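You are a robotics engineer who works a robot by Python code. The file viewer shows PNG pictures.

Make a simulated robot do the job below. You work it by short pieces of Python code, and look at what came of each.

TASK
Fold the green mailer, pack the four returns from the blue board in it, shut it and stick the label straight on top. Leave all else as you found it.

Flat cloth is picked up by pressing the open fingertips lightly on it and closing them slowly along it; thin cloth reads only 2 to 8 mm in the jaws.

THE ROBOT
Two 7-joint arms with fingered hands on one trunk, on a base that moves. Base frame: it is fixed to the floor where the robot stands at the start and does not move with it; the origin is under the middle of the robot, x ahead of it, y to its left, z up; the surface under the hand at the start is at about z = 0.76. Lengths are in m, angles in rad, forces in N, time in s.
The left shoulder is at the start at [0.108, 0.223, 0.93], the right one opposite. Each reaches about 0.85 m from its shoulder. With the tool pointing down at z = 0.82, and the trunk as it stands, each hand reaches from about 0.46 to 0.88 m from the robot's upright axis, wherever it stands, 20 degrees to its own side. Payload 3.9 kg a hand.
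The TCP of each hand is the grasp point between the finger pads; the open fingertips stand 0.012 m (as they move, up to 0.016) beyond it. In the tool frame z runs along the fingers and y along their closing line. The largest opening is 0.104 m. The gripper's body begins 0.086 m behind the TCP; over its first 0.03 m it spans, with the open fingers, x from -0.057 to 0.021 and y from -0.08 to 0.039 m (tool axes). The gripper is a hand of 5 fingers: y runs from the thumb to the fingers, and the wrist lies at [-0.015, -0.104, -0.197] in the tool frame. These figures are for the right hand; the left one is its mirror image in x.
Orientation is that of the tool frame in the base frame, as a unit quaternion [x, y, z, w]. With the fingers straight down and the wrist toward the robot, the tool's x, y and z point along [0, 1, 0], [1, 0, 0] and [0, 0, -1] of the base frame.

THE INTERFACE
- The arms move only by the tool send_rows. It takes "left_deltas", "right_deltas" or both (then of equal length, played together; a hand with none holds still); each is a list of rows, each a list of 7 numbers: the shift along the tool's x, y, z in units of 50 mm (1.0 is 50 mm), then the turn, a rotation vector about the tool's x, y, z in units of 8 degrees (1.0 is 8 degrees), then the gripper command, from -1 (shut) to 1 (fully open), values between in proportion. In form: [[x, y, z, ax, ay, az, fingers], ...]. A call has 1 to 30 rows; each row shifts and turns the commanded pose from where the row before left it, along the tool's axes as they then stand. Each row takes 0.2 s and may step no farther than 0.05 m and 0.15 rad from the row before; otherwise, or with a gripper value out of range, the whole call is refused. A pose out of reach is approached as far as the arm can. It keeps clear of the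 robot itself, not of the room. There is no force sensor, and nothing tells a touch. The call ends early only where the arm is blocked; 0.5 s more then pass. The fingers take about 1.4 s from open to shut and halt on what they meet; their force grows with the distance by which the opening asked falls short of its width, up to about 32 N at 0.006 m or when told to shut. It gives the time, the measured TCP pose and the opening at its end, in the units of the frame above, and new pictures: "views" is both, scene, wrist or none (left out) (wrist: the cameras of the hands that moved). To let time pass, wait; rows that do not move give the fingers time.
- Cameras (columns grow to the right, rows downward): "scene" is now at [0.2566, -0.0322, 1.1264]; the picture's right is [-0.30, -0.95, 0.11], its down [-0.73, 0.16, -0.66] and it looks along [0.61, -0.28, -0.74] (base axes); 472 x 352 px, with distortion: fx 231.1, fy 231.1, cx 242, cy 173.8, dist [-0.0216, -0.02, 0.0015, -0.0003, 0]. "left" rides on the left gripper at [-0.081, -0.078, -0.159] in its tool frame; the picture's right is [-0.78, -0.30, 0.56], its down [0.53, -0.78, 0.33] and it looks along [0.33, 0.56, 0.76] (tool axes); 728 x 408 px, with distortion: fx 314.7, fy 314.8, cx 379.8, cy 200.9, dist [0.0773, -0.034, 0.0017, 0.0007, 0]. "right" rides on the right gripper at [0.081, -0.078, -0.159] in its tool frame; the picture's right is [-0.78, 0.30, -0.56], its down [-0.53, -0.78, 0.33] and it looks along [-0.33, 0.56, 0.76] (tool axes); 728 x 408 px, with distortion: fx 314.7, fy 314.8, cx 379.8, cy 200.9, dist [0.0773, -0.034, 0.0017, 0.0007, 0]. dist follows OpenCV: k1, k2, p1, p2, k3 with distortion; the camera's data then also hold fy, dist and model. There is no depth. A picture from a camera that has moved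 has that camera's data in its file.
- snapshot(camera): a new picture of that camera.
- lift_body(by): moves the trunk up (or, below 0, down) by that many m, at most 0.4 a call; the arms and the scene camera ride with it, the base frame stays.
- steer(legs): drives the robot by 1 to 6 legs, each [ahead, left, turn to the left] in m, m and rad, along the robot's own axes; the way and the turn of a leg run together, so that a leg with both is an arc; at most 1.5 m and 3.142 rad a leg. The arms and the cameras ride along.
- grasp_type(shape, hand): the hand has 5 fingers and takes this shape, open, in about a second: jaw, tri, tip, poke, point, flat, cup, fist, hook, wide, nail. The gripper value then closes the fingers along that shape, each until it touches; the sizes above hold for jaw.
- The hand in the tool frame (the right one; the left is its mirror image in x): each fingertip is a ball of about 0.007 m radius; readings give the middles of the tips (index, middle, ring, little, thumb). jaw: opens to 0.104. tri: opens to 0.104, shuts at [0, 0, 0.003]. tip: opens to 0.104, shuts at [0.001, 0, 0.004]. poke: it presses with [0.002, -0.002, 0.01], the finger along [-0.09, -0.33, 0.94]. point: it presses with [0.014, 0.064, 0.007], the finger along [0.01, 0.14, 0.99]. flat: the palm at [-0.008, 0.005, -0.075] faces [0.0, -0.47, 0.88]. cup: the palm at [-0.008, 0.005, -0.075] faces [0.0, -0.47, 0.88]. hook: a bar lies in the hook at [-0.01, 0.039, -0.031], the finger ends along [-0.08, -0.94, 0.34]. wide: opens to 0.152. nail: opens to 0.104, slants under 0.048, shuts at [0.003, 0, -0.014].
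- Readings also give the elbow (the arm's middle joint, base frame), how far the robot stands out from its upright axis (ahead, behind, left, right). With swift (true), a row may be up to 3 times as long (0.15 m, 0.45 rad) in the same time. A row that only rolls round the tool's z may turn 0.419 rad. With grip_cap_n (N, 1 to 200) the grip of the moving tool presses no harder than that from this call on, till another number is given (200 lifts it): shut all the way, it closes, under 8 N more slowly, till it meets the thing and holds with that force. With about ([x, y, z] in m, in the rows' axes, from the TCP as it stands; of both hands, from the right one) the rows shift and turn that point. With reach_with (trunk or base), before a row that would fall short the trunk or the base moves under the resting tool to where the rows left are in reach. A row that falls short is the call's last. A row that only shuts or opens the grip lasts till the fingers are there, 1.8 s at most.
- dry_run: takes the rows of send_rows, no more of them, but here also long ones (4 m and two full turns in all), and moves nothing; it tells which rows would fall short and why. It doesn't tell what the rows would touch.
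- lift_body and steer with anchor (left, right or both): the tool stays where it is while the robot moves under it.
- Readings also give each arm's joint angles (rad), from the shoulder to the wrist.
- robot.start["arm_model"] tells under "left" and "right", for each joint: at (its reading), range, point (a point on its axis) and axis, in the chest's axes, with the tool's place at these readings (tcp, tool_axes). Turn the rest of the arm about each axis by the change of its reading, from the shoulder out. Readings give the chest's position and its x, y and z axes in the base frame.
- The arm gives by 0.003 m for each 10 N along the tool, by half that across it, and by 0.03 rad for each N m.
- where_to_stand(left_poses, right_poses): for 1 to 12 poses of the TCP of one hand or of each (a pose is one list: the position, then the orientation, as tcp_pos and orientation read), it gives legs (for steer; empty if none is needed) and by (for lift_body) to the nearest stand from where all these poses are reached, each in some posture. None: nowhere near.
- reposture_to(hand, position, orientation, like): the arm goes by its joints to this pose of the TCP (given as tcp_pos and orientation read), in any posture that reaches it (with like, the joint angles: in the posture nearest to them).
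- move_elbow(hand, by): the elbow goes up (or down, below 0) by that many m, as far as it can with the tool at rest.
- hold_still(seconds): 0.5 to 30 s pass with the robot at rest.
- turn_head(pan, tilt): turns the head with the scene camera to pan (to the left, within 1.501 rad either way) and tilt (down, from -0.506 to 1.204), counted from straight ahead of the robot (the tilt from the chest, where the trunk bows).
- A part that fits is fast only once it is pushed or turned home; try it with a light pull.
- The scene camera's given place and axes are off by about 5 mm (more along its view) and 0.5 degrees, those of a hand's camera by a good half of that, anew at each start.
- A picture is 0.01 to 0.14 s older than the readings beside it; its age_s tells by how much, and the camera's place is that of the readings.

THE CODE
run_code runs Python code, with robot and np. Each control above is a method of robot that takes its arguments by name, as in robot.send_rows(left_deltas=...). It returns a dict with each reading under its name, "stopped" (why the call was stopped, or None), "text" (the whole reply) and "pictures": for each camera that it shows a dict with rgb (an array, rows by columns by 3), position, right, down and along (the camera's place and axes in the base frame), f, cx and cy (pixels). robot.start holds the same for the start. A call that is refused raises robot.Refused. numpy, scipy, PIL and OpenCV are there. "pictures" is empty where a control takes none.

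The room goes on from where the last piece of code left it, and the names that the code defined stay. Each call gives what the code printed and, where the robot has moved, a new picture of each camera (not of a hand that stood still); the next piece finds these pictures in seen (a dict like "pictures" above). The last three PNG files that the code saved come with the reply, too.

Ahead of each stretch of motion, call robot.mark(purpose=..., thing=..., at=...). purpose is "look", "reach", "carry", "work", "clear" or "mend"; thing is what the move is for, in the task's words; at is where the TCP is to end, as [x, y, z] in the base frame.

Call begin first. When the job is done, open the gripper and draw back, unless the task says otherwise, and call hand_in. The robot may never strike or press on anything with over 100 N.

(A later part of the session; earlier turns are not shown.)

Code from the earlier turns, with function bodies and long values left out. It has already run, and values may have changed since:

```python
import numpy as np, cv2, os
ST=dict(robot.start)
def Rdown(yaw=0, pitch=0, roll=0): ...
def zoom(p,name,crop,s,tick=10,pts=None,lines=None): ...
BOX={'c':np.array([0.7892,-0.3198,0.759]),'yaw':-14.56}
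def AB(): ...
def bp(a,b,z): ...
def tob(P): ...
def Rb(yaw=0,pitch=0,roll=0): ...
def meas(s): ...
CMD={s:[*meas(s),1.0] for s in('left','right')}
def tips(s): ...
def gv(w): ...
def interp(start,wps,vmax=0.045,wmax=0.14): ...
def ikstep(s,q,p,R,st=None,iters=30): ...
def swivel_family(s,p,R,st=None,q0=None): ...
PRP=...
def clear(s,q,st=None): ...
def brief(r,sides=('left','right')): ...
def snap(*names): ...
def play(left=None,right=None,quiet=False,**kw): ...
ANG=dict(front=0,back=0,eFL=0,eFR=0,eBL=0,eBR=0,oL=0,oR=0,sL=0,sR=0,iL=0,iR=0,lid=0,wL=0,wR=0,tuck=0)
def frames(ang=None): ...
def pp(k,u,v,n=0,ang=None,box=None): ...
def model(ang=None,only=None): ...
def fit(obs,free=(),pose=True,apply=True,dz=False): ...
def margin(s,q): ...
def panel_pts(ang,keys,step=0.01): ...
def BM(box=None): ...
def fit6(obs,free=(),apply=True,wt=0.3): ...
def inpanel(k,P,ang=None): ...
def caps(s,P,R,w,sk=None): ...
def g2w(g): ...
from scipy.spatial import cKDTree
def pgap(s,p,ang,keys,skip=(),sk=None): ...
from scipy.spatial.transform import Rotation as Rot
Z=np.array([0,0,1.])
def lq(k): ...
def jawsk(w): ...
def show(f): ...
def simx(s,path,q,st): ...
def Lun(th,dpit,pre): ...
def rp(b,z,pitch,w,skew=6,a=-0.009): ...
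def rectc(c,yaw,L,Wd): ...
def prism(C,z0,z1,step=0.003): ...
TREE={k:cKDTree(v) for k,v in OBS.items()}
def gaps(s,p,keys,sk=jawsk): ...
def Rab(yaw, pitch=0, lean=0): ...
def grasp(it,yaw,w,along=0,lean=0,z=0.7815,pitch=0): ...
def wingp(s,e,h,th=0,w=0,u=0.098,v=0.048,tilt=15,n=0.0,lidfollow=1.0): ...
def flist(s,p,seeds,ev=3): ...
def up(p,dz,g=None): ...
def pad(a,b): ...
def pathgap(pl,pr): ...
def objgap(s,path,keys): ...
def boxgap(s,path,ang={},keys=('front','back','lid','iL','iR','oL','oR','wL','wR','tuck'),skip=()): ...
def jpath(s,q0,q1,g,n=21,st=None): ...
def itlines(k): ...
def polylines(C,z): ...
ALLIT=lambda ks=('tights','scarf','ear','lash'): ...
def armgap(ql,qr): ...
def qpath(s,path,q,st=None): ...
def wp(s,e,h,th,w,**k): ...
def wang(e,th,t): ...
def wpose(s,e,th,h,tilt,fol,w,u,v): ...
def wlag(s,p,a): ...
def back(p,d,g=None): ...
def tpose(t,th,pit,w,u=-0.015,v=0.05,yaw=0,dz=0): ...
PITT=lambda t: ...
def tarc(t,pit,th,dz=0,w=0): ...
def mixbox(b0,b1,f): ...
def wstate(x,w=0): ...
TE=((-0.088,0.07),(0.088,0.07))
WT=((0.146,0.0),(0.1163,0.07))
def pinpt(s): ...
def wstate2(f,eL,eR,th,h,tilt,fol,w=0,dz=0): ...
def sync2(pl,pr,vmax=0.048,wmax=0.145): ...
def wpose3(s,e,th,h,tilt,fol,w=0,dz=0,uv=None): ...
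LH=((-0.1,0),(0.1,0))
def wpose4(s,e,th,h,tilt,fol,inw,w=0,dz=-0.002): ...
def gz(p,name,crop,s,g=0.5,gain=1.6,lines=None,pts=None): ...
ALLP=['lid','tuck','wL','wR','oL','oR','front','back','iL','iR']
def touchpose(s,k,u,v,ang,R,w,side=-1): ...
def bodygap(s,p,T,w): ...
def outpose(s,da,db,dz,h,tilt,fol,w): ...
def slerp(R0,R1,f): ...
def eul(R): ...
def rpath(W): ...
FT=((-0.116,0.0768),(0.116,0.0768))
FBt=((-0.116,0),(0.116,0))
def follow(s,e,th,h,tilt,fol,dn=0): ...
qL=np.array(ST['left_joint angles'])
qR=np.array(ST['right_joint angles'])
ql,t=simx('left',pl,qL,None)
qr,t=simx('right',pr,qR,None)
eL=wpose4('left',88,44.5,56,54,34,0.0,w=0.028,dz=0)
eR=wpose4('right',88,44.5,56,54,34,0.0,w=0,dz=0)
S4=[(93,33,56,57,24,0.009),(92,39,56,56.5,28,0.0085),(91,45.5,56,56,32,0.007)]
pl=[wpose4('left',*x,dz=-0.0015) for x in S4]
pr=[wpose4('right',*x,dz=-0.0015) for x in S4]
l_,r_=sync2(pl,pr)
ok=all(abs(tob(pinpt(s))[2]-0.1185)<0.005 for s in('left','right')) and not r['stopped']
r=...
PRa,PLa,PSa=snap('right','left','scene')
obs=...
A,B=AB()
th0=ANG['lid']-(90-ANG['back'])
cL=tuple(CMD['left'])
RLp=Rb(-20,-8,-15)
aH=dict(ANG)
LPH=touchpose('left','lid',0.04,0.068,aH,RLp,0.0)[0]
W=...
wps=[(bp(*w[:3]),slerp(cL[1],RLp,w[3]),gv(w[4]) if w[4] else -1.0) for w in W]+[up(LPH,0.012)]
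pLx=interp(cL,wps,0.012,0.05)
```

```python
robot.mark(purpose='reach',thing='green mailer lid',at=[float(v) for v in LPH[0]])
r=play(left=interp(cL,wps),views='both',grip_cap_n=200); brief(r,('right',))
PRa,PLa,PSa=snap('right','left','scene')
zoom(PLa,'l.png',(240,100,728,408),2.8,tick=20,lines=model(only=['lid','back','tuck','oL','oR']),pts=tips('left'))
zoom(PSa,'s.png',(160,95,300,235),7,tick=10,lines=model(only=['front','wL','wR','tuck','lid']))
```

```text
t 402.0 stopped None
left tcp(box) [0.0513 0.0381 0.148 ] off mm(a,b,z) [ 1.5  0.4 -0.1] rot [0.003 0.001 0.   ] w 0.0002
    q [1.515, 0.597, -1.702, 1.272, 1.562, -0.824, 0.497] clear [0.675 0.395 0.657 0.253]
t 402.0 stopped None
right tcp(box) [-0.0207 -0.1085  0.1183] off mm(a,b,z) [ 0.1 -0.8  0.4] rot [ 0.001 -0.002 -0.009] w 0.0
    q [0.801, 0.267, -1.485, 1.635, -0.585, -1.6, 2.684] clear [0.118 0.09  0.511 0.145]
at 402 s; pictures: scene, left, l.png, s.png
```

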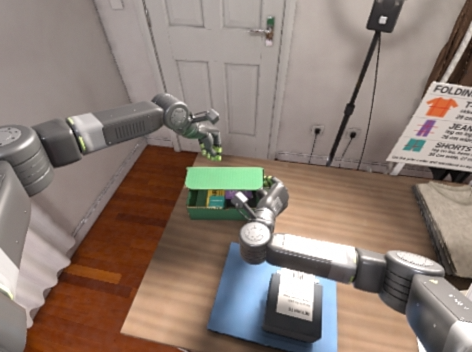

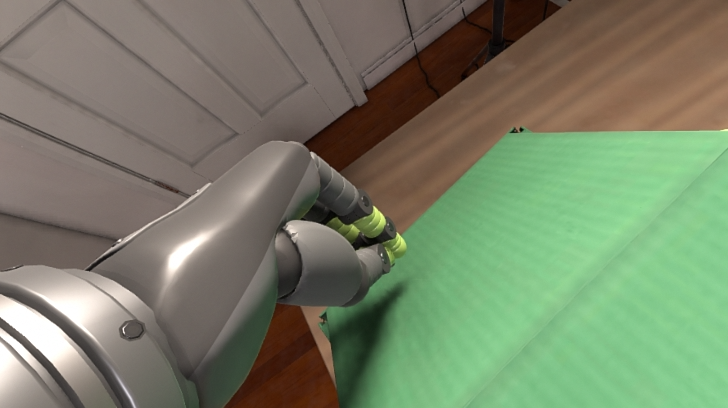

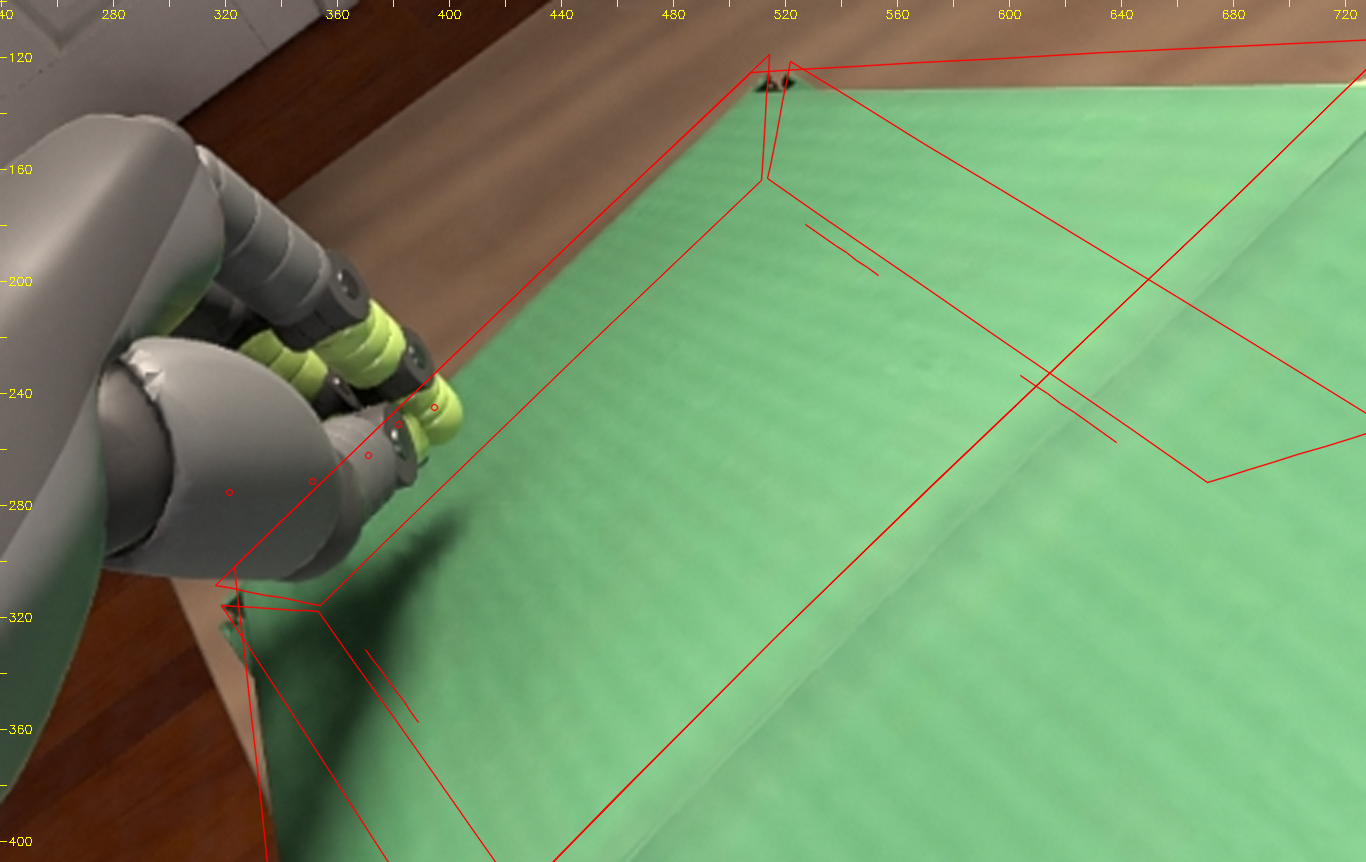

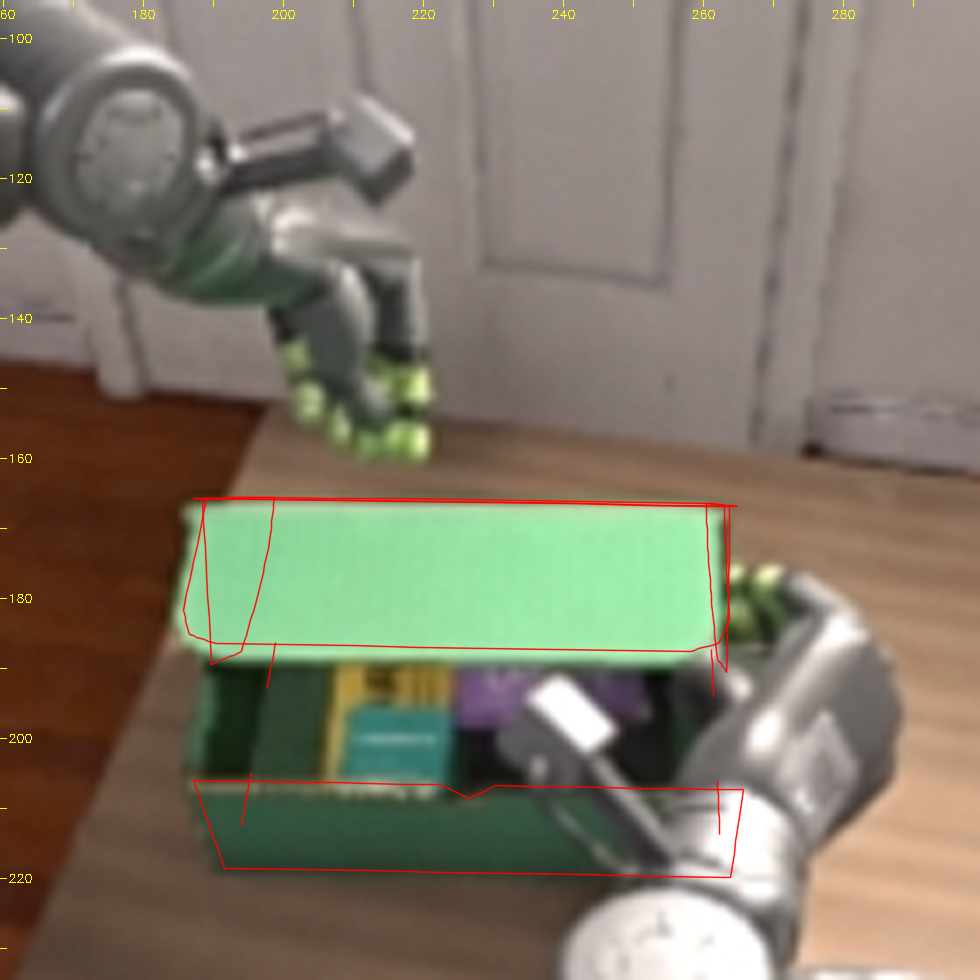

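```python
LC=((-0.1,0.1485),(0.1,0.1485)); LR=((-0.1083,0),(-0.1083,0.1485)); LL=((0.1083,0),(0.1083,0.1485))
obs=[(PLa,'lid',-0.1083,0,509.3,132.2),(PLa,'lid',*LR,668.3,130.8,'l'),(PLa,'lid',*LL,334.3,385.4,'l'),(PLa,'lid',*LH,436,203.3,'l'),(PLa,'lid',*LC,596.8,274,'l'),(PLa,'lid',*LC,489.7,378.3,'l'),
(PRa,'lid',-0.1083,0.1485,331.3,164.3),(PRa,'tuck',*TE,339.7,278.7,'l'),(PRa,'tuck',*TE,239.7,352,'l'),(PRa,'front',-0.116,0.0768,479.7,364.7),(PRa,'front',*FT,449.7,399.7,'l')]
obS=[(PSa,'front',0.116,0.0768,186.2,207),(PSa,'front',0.116,0,190.5,219),(PSa,'front',*FBt,230,219.8,'l'),(PSa,'lid',0.1083,0.1485,185.7,167),(PSa,'lid',-0.1083,0.1485,263.5,167),(PSa,'tuck',*TE,220,189.3,'l')]
fit(obs+obS*2,free=('lid','tuck','front'))
A,B=AB(); th0=ANG['lid']-(90-ANG['back']); print('th',th0)
print(inpanel('lid',tips('left'))); print(inpanel('wR',tips('right')))
zoom(PRa,'r.png',(140,100,520,408),3,tick=20,lines=model(only=['lid','wR','iR','oR','tuck','front']),pts=tips('right'))
```

```text
box [0.8472 0.0173 0.761 ] yaw -11.27 moved [-6.  2.  0.] {'lid': np.float64(48.1), 'tuck': np.float64(46.5), 'front': np.float64(90.2)} res [ 2.1 -1.6  5.2  0.2 -0.6  0.1  1.4 -1.7  3.3 -1.6  1.6 -2.1  2.1  0.5  0.3 -0.6  0.2  1.2  1.   0.4  0.2  0.8  1.2 -1.6  0.3 -0.6  0.2  1.2  1.   0.4  0.2
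  0.8  1.2 -1.6]
th 44.635041377321144
[[ 0.0282  0.0632 -0.0278]
 [ 0.0467  0.0577 -0.0281]
 [ 0.0607  0.053  -0.0312]
 [ 0.0752  0.0526 -0.0431]
 [ 0.0365  0.0628 -0.0308]]
[[ 0.0931  0.0328 -0.008 ]
 [ 0.0888  0.0501 -0.0102]
 [ 0.0857  0.0657 -0.0149]
 [ 0.0908  0.0806 -0.0253]
 [ 0.0949  0.0436  0.0047]]
at 402 s; pictures: r.png
```

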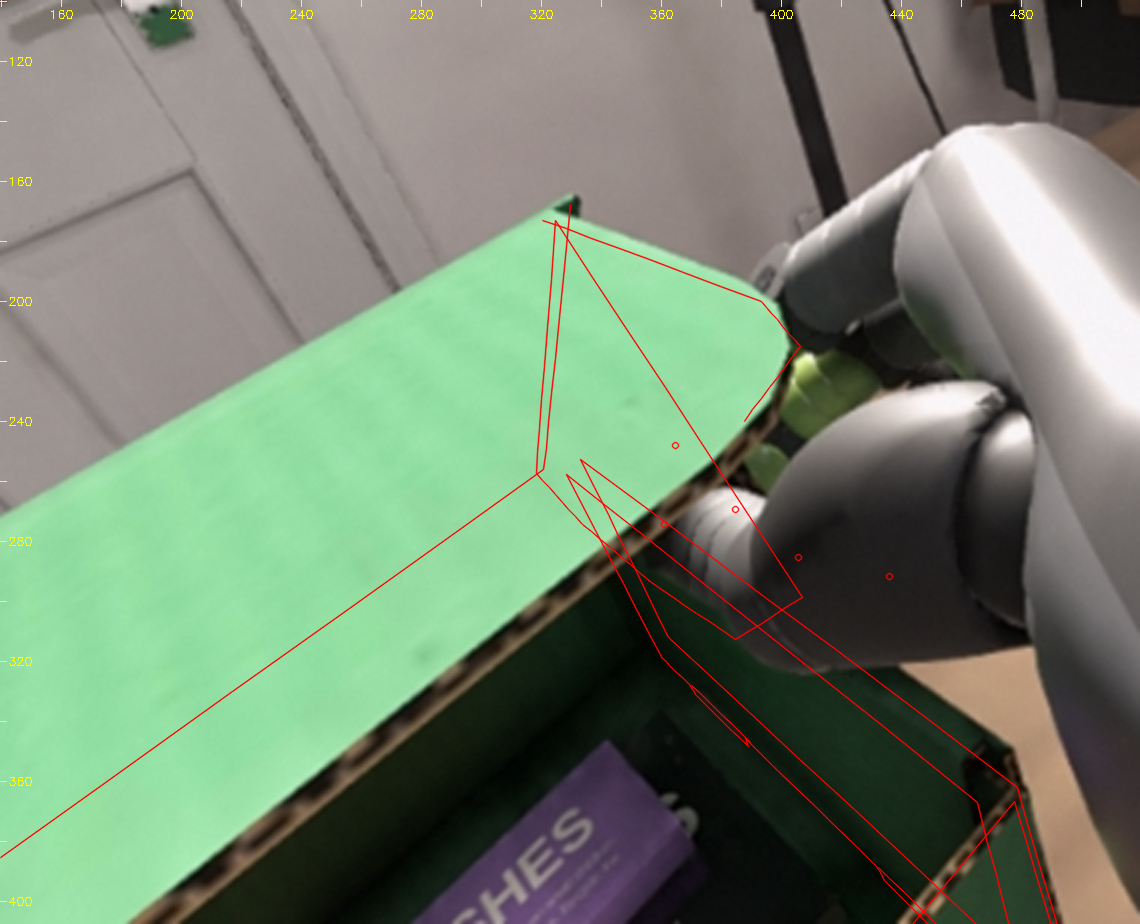

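```python
mp,mR=meas('left'); TIPL=(tips('left')-mp)@mR; print(np.round(TIPL,4))
RT=np.array([0.007,0.007,0.007,0.007,0.008])
def press(k,u,v,ang,R,TIP,pen=0,g=-1.0,which=None):
    O,U,V,N=frames(ang)[k]; Nw=-(BM()@N); c_=TIP@R.T; h=c_@Nw-RT; i=h.argmin(); j=i if which is None else which
    P=pp(k,u,v,0,ang)-c_[j]; P=P+Nw*(0.0017-pen-(P+c_[i]-pp(k,u,v,0,ang))@Nw+RT[i])
    return (P,R,g),i
LP1,i=press('lid',0.03,0.068,dict(ANG),RLp,TIPL,pen=0.001,which=0); print(i,np.round(tob(LP1[0]),4))
robot.mark(purpose='work',thing='green mailer lid',at=[float(v) for v in LP1[0]])
c=tuple(CMD['left'])
r=play(left=[(c[0]*0.25+LP1[0]*0.75,RLp,-1.0),LP1],views='wrist'); brief(r,('right',)); print(inpanel('lid',tips('left')))
qR=np.array(ST['right_joint angles']); cR=tuple(CMD['right']); print(eul(cR[1]),np.round(tob(cR[0]),4))
```

```text
[[-0.006   0.0042  0.0041]
 [ 0.0132  0.0022  0.0032]
 [ 0.028   0.0027  0.0004]
 [ 0.0419  0.0048 -0.012 ]
 [ 0.0019  0.0034  0.0003]]
0 [0.0397 0.0378 0.1372]
t 403.3 stopped None
left tcp(box) [0.0417 0.0392 0.1366] off mm(a,b,z) [ 2.1  1.4 -0.6] rot [-0.001 -0.001  0.001] w 0.0002
    q [1.499, 0.637, -1.717, 1.351, 1.506, -0.796, 0.559] clear [0.67  0.38  0.663 0.24 ]
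t 403.3 stopped None
right tcp(box) [-0.0149 -0.1104  0.1181] off mm(a,b,z) [ 0.2 -0.8  0.2] rot [ 0.001 -0.002 -0.009] w 0.0
    q [0.801, 0.267, -1.485, 1.635, -0.585, -1.599, 2.686] clear [0.118 0.09  0.511 0.145]
[[ 0.033   0.0628 -0.0095]
 [ 0.048   0.0594 -0.0095]
 [ 0.0639  0.0559 -0.0121]
 [ 0.0784  0.0554 -0.0239]
 [ 0.0407  0.0656 -0.0101]]
[-63.1  17.2  61.4] [-0.0151 -0.1096  0.1179]
at 403 s; pictures: scene, left
```

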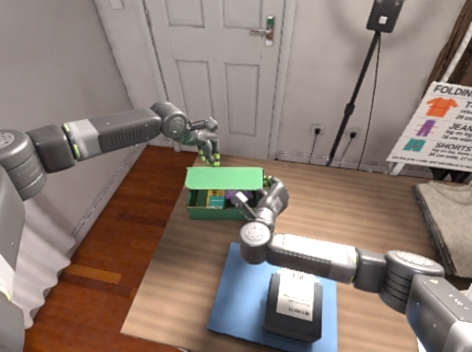

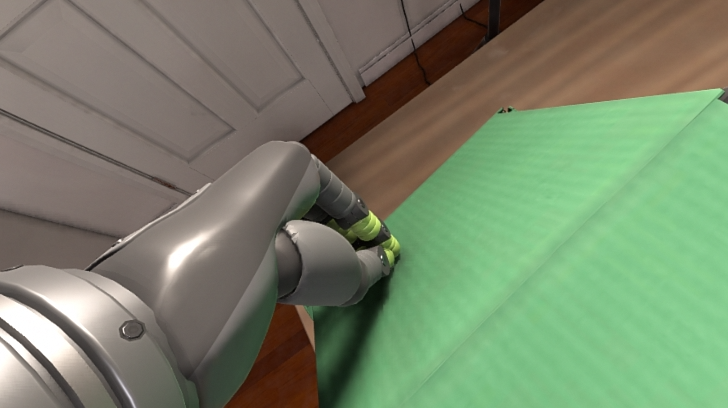

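```python
TIPR=TIPL*np.array([-1,1,1]); RRp=Rb(0,38,0)
aX=[wang(88,44.6,47),wang(88,40.5,47)]; TX=[cKDTree(panel_pts(a,ALLP,0.004)) for a in aX]
topR=up(press('tuck',-0.011,0.05,wang(88,42.5,47),RRp,TIPR,which=1)[0],0.016); print(np.round(tob(topR[0]),3))
e0=(cR[0]+0.0015*Z,cR[1],gv(0.024)); cLh=caps('left',CMD['left'][0],CMD['left'][1],0.0,jawsk); TPR=cKDTree(PRP); M_=BM()
def mk(x):
    out=[]
    for w in x.reshape(-1,7):
        R=Rot.from_rotvec(M_@w[4:7]).as_matrix()@slerp(e0[1],RRp,w[3]); out.append((bp(*w[:3]),R))
    gs=[gv(0.024),gv(0.024),gv(0.012),-1.0]
    return [o+(g,) for o,g in zip(out,gs)]+[topR]
def evalp(x,verbose=False):
    W=mk(x); p=interp(e0,W,0.012,0.08); q=qR; gb=[];mg=9;cd=9;pn=9;ph=9;hl=9
    for i,y in enumerate(p):
        c_,r_,n_=caps('right',y[0],y[1],g2w(y[2]),jawsk); gb.append(min(float((T.query(c_)[0]-r_).min())-0.0017 for T in TX))
        if i%3==2 or i==len(p)-1:
            q,e=ikstep('right',q,y[0],y[1],iters=6); mg=min(mg,margin('right',q)-10*max(0,e-0.002)); cl=clear('right',q); cd=min(cd,cl[0]); pn=min(pn,cl[1]); ph=min(ph,float((TREE['label'].query(c_)[0]-r_).min()))
            hl=min(hl,float((np.linalg.norm(c_[:,None]-cLh[0][None],axis=2)-r_[:,None]-cLh[1][None]).min()))
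    gb=np.array(gb); need=np.minimum(0.012,0.004+0.0015*np.arange(len(gb)))
    L=sum(np.linalg.norm(a[0]-b[0])+0.1*Rot.from_matrix(a[1].T@b[1]).magnitude() for a,b in zip([e0]+W[:-1],W))
    cost=L+60*np.maximum(0,need-gb).max()+3*max(0,0.18-mg)+10*max(0,0.117-cd)+10*max(0,0.09-pn)+10*max(0,0.04-ph)+10*max(0,0.03-hl)
    if verbose: print('L %.3f marg %.2f card %.3f prn %.3f label %.3f left %.3f'%(L,mg,cd,pn,ph,hl),np.round(gb,3))
    return cost
x=np.array([[-0.04,-0.11,0.122,0,0,0,0],[-0.075,-0.108,0.124,0.08,0,0,0],[-0.122,-0.08,0.15,0.45,0,0,0],[-0.12,-0.045,0.215,0.85,0,0,0]],float).ravel()
import time; t0=time.time(); best=evalp(x,True); print(best,time.time()-t0)
rng=np.random.default_rng(0); sig=np.tile([0.005,0.005,0.005,0.05,0.05,0.05,0.05],4); n=0
while time.time()-t0<40:
    m=rng.random(28)<0.25; y=x+rng.normal(size=28)*sig*m*rng.choice([0.4,1,2]); c=evalp(y); n+=1
    if c<best: best,x=c,y
print(n,best); evalp(x,True); print(np.round(x.reshape(-1,7),3)); XEX=x.copy()
```

```text
[-0.071  0.002  0.216]
L 0.376 marg 0.13 card 0.098 prn 0.082 label 0.055 left 0.044 [0.006 0.006 0.006 0.005 0.007 0.014 0.02  0.023 0.017 0.014 0.015 0.018 0.016 0.013 0.011 0.014 0.017 0.022 0.027 0.021 0.015 0.012 0.006 0.004 0.004]
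1.258026413711568 0.07682132720947266
516 0.8970025651713855
L 0.429 marg 0.18 card 0.116 prn 0.091 label 0.065 left 0.044 [0.005 0.004 0.003 0.007 0.006 0.006 0.013 0.017 0.017 0.009 0.006 0.006 0.009 0.006 0.006 0.007 0.012 0.017 0.024 0.029 0.022 0.018 0.015 0.012 0.007 0.005
 0.004]
[[-0.032 -0.114  0.109  0.052  0.016  0.198 -0.081]
 [-0.077 -0.107  0.114  0.139 -0.021  0.038 -0.102]
 [-0.114 -0.062  0.155  0.523  0.015 -0.006  0.004]
 [-0.12  -0.064  0.218  0.932  0.013  0.077  0.015]]
at 403 s; pictures: none, as the robot has not moved
```

```python
robot.mark(purpose='clear',thing='green mailer right wing',at=[float(v) for v in e0[0]])
r=play(right=[(e0[0],e0[1],-1.0),e0],views='both',grip_cap_n=200); brief(r,('left',))
PRa,PLa,PSa=snap('right','left','scene')
print(inpanel('lid',tips('left')))
zoom(PLa,'l.png',(240,60,728,408),2.8,tick=20,lines=model(only=['lid']),pts=tips('left'))
gz(PRa,'r.png',(140,100,520,408),3,g=0.7,gain=1.6,lines=model(only=['lid','wR','iR','oR','tuck','front']),pts=tips('right'))
zoom(PSa,'s.png',(160,95,300,235),7,tick=10,lines=model(only=['front','wL','wR','tuck','lid']))
```

```text
t 406.1 stopped None
right tcp(box) [-0.0162 -0.1081  0.1196] off mm(a,b,z) [-1.   1.5  0.2] rot [ 0.001  0.002 -0.002] w 0.0231
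    q [0.803, 0.271, -1.485, 1.648, -0.583, -1.602, 2.677] clear [0.117 0.092 0.51  0.148]
t 406.1 stopped None
left tcp(box) [0.0409 0.0404 0.1367] off mm(a,b,z) [ 1.2  2.7 -0.5] rot [-0.001 -0.001  0.001] w 0.0002
    q [1.499, 0.639, -1.717, 1.353, 1.508, -0.796, 0.559] clear [0.67  0.38  0.663 0.24 ]
[[ 0.0329  0.068  -0.0072]
 [ 0.0493  0.0601 -0.0089]
 [ 0.0652  0.0565 -0.0115]
 [ 0.0797  0.0561 -0.0234]
 [ 0.0406  0.0644 -0.013 ]]
at 406 s; pictures: scene, right, l.png, r.png, s.png
```

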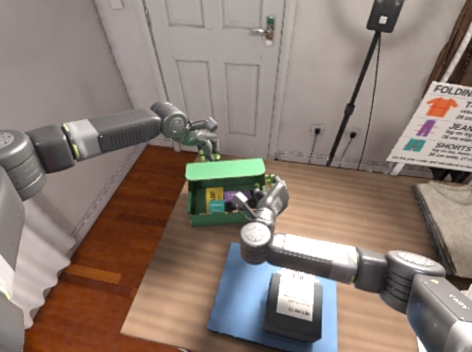

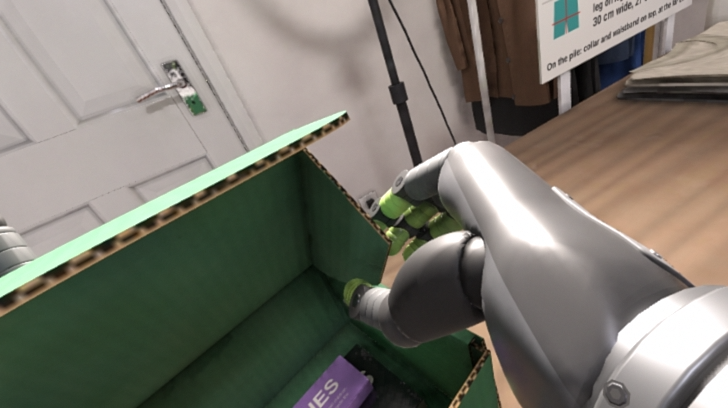

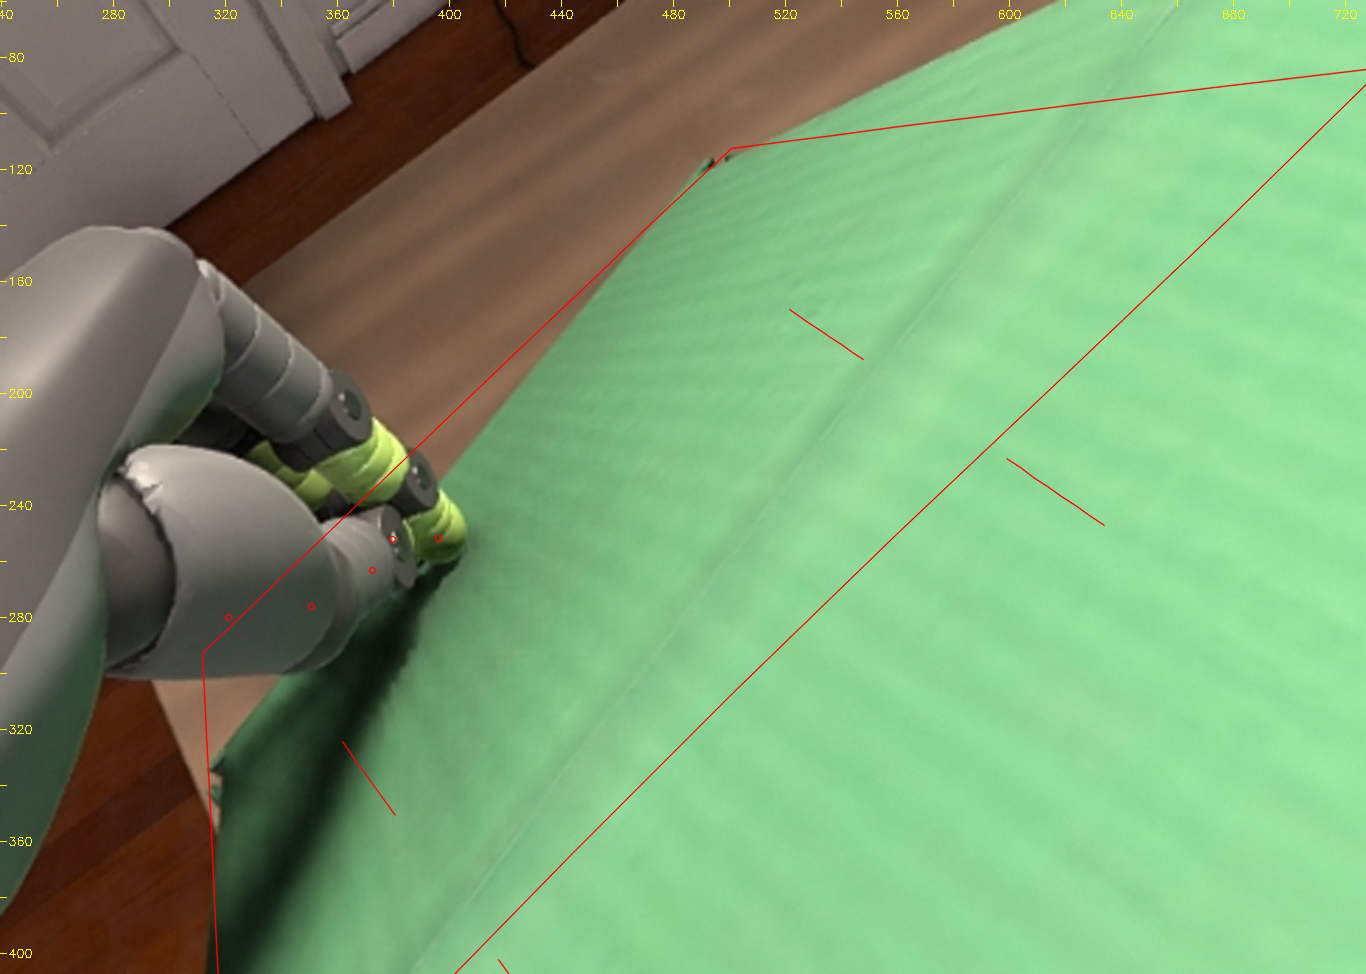

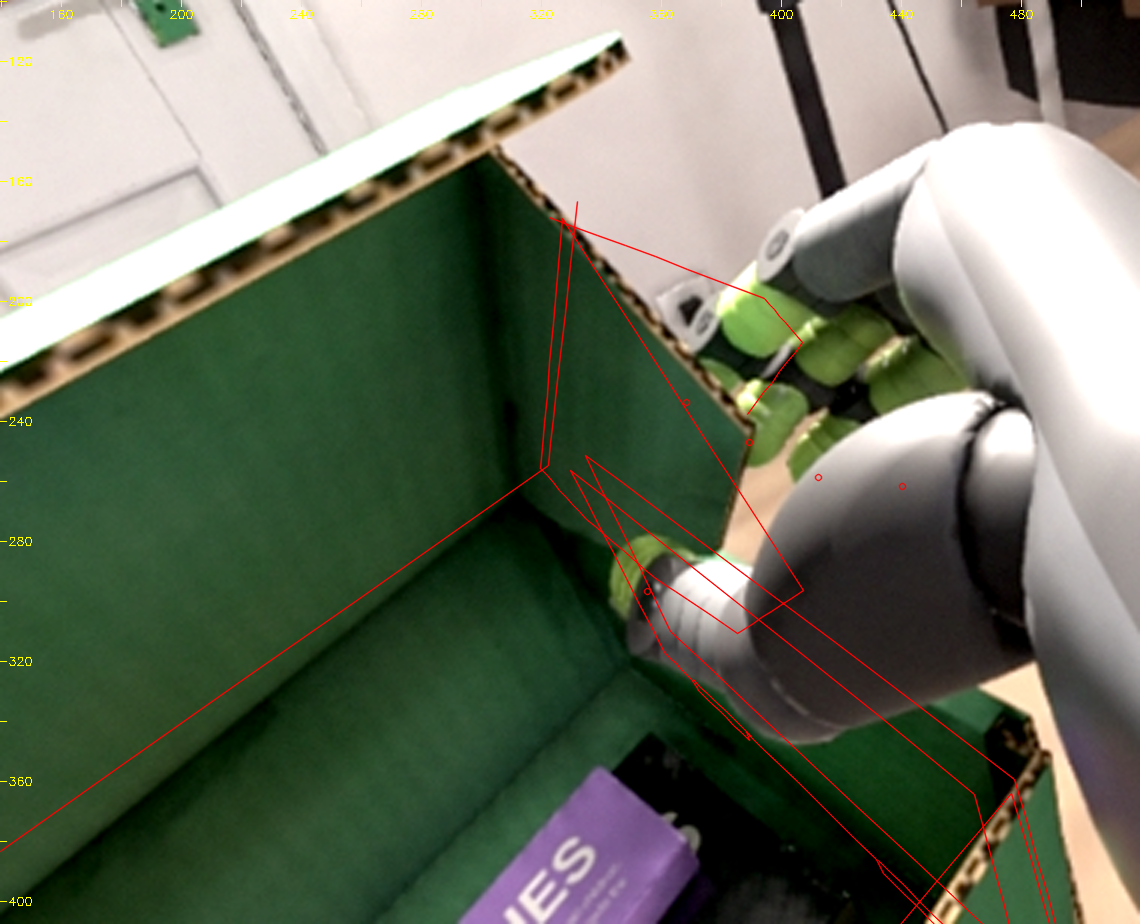

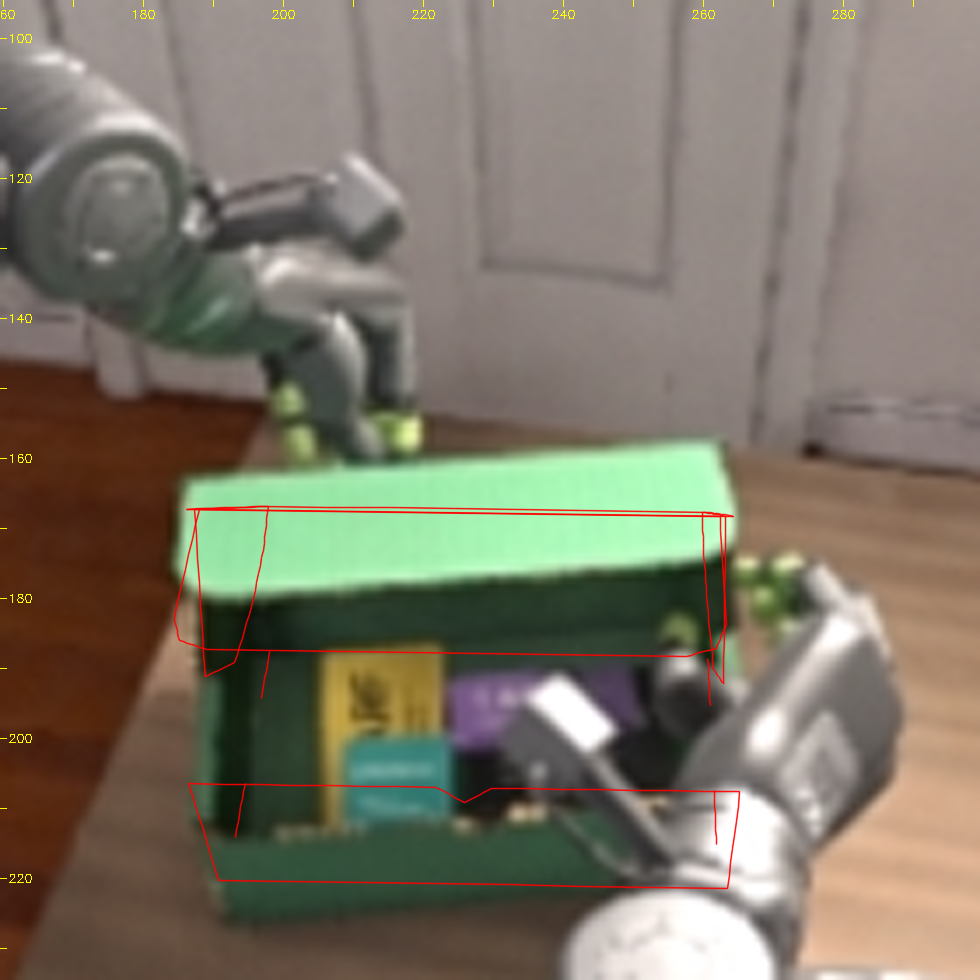

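```python
import time
obs=[(PLa,'lid',-0.1083,0,495,117),(PLa,'lid',*LR,600,68,'l'),(PLa,'lid',*LH,436,196,'l'),(PLa,'lid',*LH,330,318,'l'),(PLa,'lid',*LC,560,180,'l'),(PLa,'lid',*LC,430,352,'l'),
(PRa,'wR',0.1163,0.07,391,243),(PRa,'wR',*WT,330,177,'l'),(PRa,'tuck',*TE,240,182,'l'),(PRa,'tuck',*TE,300,147,'l'),(PRa,'front',-0.116,0.0768,489,351),(PRa,'front',*FT,458,398,'l'),(PRa,'lid',*LH,240,322,'l'),
(PSa,'front',0.116,0,192,226),(PSa,'front',*FT,205,213.5,'l'),(PSa,'front',*FT,235,210.5,'l'),(PSa,'lid',0.1083,0.1485,186,163),(PSa,'lid',-0.1083,0.1485,262,157.7),(PSa,'tuck',*TE,220,178.5,'l')]
BOX0=dict(BOX);ANG0=dict(ANG)
fit(obs,('lid','tuck','wR','front'))
keys=['front','back','lid','tuck','wL','wR','sL','sR']
zoom(PLa,'a.png',(0,0,728,408),1.6,tick=20,lines=model(only=keys))
zoom(PRa,'b.png',(0,0,728,408),1.6,tick=20,lines=model(only=keys))
zoom(PSa,'c.png',(140,110,330,260),6,tick=10,lines=model(only=keys))
```

```text
box [0.8331 0.0188 0.761 ] yaw -4.59 moved [-14.2  -1.4  -0. ] {'lid': np.float64(35.7), 'tuck': np.float64(51.5), 'wR': np.float64(87.0), 'front': np.float64(90.1)} res [-0.2  4.2  1.3 -3.2  0.5  3.3 -2.  -1.  -0.1  1.5 -0.9  1.2 -0.1 -0.5  0.3 -0.3  0.9  1.9 -0.4  0.1 -0.7 -0.4  2.5 -0.6 -1.2]
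at 406 s; pictures: a.png, b.png, c.png
```

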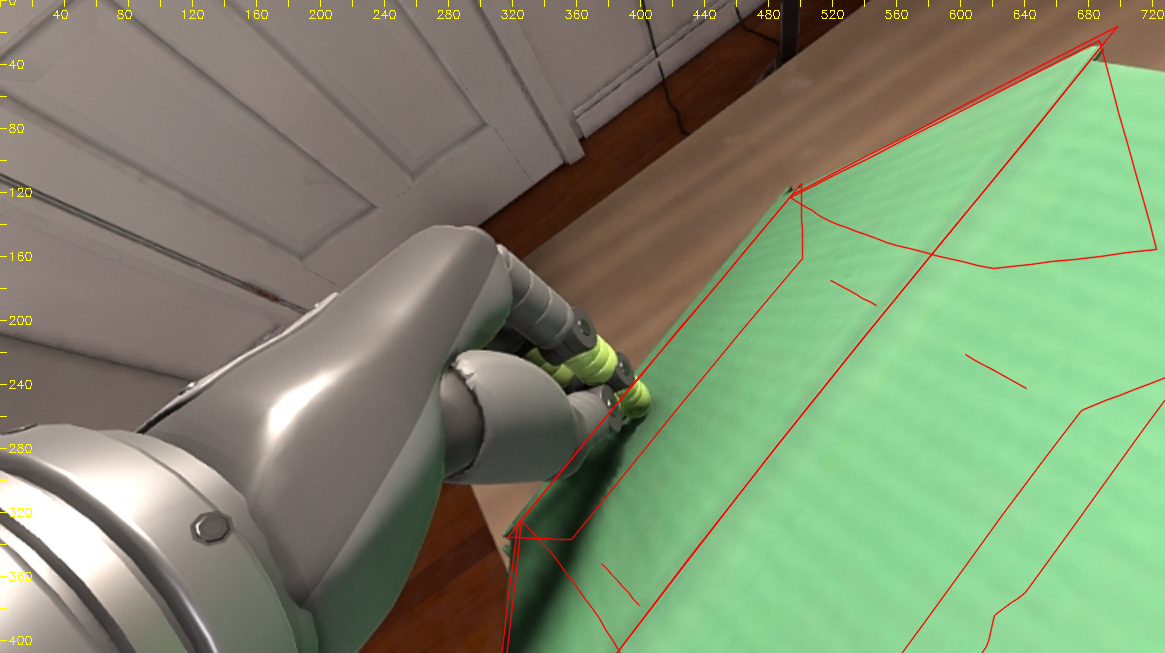

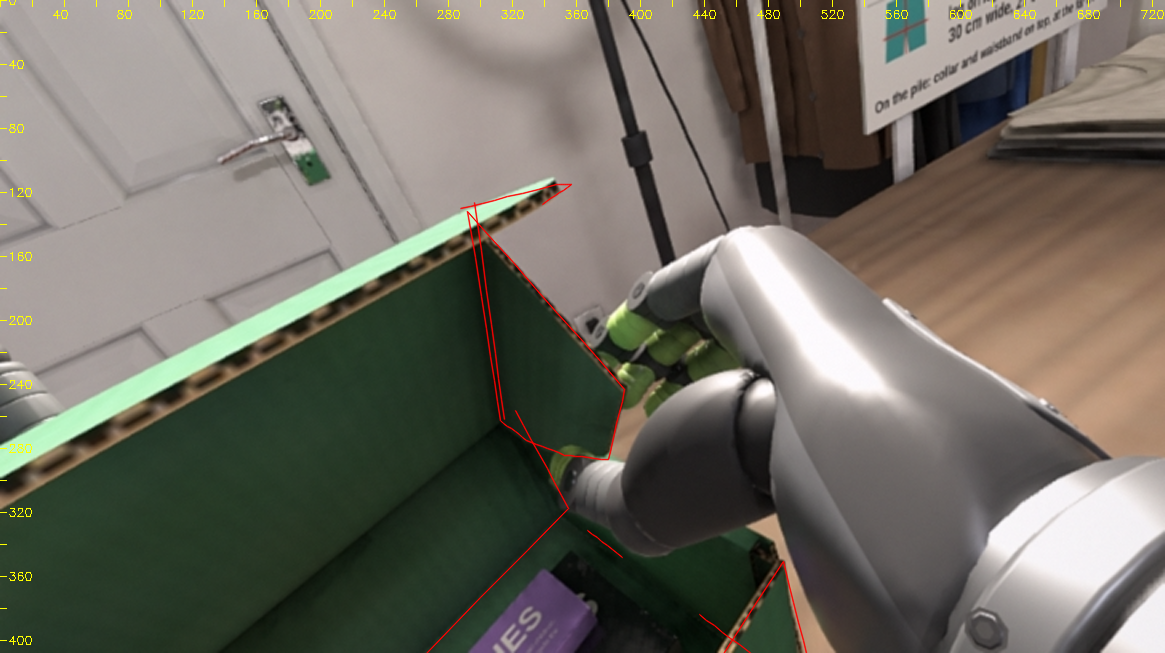

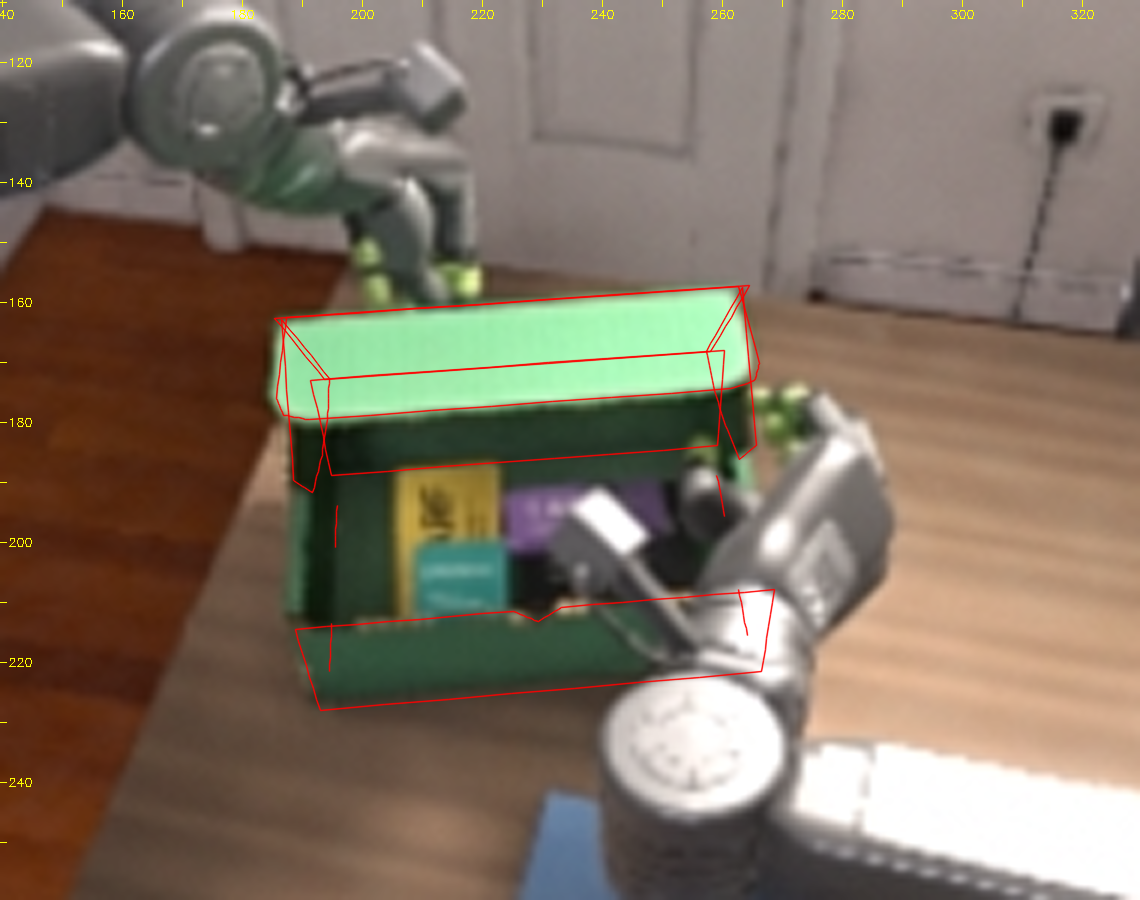

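```python
A,B=AB()
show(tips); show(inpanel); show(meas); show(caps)
for s in('left','right'):
    T_=tips(s); print(s,'TCP box',np.round(tob(meas(s)[0]),4),'cmd',np.round(tob(CMD[s][0]),4))
    for t_ in T_: print('  ',np.round(tob(t_),4),'lid',np.round(inpanel('lid',t_),4),'wR',np.round(inpanel('wR',t_),4))
fit6(obs,('lid','tuck','wR','front'),apply=False)
```

```text
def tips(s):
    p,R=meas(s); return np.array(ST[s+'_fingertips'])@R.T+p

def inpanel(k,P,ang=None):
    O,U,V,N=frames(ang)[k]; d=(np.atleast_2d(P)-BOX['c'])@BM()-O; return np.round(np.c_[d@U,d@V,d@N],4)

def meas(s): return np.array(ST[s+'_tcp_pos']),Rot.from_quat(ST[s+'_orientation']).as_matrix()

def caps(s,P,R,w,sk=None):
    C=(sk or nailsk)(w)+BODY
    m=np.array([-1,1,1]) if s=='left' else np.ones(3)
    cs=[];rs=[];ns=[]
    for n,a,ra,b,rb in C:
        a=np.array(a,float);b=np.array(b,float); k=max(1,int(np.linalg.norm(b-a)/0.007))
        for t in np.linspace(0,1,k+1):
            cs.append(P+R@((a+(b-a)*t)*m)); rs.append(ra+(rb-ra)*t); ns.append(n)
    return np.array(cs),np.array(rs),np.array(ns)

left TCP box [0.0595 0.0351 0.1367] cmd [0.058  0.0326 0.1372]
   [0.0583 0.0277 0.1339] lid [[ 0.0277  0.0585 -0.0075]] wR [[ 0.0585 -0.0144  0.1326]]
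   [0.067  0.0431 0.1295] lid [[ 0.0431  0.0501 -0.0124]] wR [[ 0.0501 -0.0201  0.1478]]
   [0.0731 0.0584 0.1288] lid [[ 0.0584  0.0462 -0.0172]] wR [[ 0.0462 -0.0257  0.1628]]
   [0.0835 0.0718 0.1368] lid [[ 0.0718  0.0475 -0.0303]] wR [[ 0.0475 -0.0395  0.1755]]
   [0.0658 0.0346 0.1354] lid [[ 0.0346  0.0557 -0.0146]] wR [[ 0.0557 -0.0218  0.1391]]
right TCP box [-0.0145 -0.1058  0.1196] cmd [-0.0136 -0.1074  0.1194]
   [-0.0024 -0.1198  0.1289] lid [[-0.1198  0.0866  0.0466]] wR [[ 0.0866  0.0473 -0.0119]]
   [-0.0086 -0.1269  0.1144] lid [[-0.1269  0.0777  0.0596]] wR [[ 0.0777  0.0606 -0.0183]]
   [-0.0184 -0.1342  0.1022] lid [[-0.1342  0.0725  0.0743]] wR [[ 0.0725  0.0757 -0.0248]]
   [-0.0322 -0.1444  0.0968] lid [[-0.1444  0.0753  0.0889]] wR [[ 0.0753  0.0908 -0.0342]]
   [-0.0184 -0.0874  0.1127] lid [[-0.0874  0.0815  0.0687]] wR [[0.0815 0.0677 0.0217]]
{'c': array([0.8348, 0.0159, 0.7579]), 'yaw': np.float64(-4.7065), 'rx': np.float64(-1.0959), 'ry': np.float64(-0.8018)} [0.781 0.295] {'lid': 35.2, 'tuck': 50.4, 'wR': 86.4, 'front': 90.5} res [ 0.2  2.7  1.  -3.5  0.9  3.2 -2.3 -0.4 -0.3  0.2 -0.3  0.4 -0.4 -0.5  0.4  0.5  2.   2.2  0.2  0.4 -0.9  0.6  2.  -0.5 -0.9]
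at 406 s; pictures: none, as the robot has not moved
```

```python
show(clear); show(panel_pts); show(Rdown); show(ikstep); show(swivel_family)
print(TIPL,TIPR,RT)
print([k for k in ST.keys()])
qL=np.array(ST['left_joints']) if 'left_joints' in ST else None
print(eul(CMD['right'][1]),eul(CMD['left'][1]),eul(RRp),eul(RLp))
```

```text
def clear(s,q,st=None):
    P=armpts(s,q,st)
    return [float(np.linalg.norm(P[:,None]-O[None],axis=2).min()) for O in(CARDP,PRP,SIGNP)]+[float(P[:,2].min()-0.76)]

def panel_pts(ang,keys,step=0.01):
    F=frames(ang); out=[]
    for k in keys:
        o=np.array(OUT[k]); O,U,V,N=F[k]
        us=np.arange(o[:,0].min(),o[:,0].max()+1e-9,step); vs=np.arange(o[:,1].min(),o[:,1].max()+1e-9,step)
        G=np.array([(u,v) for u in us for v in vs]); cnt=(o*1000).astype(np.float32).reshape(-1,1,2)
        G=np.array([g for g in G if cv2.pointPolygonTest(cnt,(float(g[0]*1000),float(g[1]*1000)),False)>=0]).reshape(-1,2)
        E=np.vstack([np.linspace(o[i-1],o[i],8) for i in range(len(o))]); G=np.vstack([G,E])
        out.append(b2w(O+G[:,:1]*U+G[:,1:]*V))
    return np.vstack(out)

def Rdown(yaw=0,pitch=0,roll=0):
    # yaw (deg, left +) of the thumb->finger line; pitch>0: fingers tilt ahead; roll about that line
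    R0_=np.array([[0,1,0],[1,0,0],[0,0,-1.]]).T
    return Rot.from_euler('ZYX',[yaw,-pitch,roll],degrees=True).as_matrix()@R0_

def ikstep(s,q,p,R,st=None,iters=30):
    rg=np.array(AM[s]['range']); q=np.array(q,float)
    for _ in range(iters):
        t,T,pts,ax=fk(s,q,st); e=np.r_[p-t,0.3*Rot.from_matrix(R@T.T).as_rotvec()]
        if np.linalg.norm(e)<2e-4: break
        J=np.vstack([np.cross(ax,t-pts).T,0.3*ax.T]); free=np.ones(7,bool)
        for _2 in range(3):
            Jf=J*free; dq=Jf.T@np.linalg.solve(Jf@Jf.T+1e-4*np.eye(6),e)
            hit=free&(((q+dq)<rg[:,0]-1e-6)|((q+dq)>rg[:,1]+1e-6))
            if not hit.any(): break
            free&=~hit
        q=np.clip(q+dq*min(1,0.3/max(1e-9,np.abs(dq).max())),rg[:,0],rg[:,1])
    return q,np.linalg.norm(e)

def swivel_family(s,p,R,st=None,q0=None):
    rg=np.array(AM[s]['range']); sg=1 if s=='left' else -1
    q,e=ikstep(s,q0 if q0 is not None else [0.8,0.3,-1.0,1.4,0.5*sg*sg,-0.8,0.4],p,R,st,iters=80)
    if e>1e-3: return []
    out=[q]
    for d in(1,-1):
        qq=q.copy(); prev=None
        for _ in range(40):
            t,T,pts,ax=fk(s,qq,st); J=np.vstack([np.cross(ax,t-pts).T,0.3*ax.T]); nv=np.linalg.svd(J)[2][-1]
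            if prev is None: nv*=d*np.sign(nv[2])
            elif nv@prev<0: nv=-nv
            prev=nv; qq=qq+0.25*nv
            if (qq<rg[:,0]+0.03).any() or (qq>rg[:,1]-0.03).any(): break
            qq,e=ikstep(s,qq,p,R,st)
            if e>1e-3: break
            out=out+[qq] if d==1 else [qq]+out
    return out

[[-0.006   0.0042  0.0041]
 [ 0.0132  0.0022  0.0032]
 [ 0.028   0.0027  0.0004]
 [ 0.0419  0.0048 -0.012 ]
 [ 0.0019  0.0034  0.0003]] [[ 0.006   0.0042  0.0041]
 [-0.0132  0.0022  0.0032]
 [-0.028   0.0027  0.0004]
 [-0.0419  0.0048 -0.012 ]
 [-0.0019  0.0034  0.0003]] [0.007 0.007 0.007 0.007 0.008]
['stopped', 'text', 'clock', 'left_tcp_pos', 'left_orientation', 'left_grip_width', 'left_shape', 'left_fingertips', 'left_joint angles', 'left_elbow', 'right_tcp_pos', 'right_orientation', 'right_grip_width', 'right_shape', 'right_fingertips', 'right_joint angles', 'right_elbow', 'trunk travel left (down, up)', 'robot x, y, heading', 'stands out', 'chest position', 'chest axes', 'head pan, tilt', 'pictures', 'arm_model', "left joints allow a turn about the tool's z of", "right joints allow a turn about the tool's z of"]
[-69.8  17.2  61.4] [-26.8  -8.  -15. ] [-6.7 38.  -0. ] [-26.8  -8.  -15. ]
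at 406 s; pictures: none, as the robot has not moved
```

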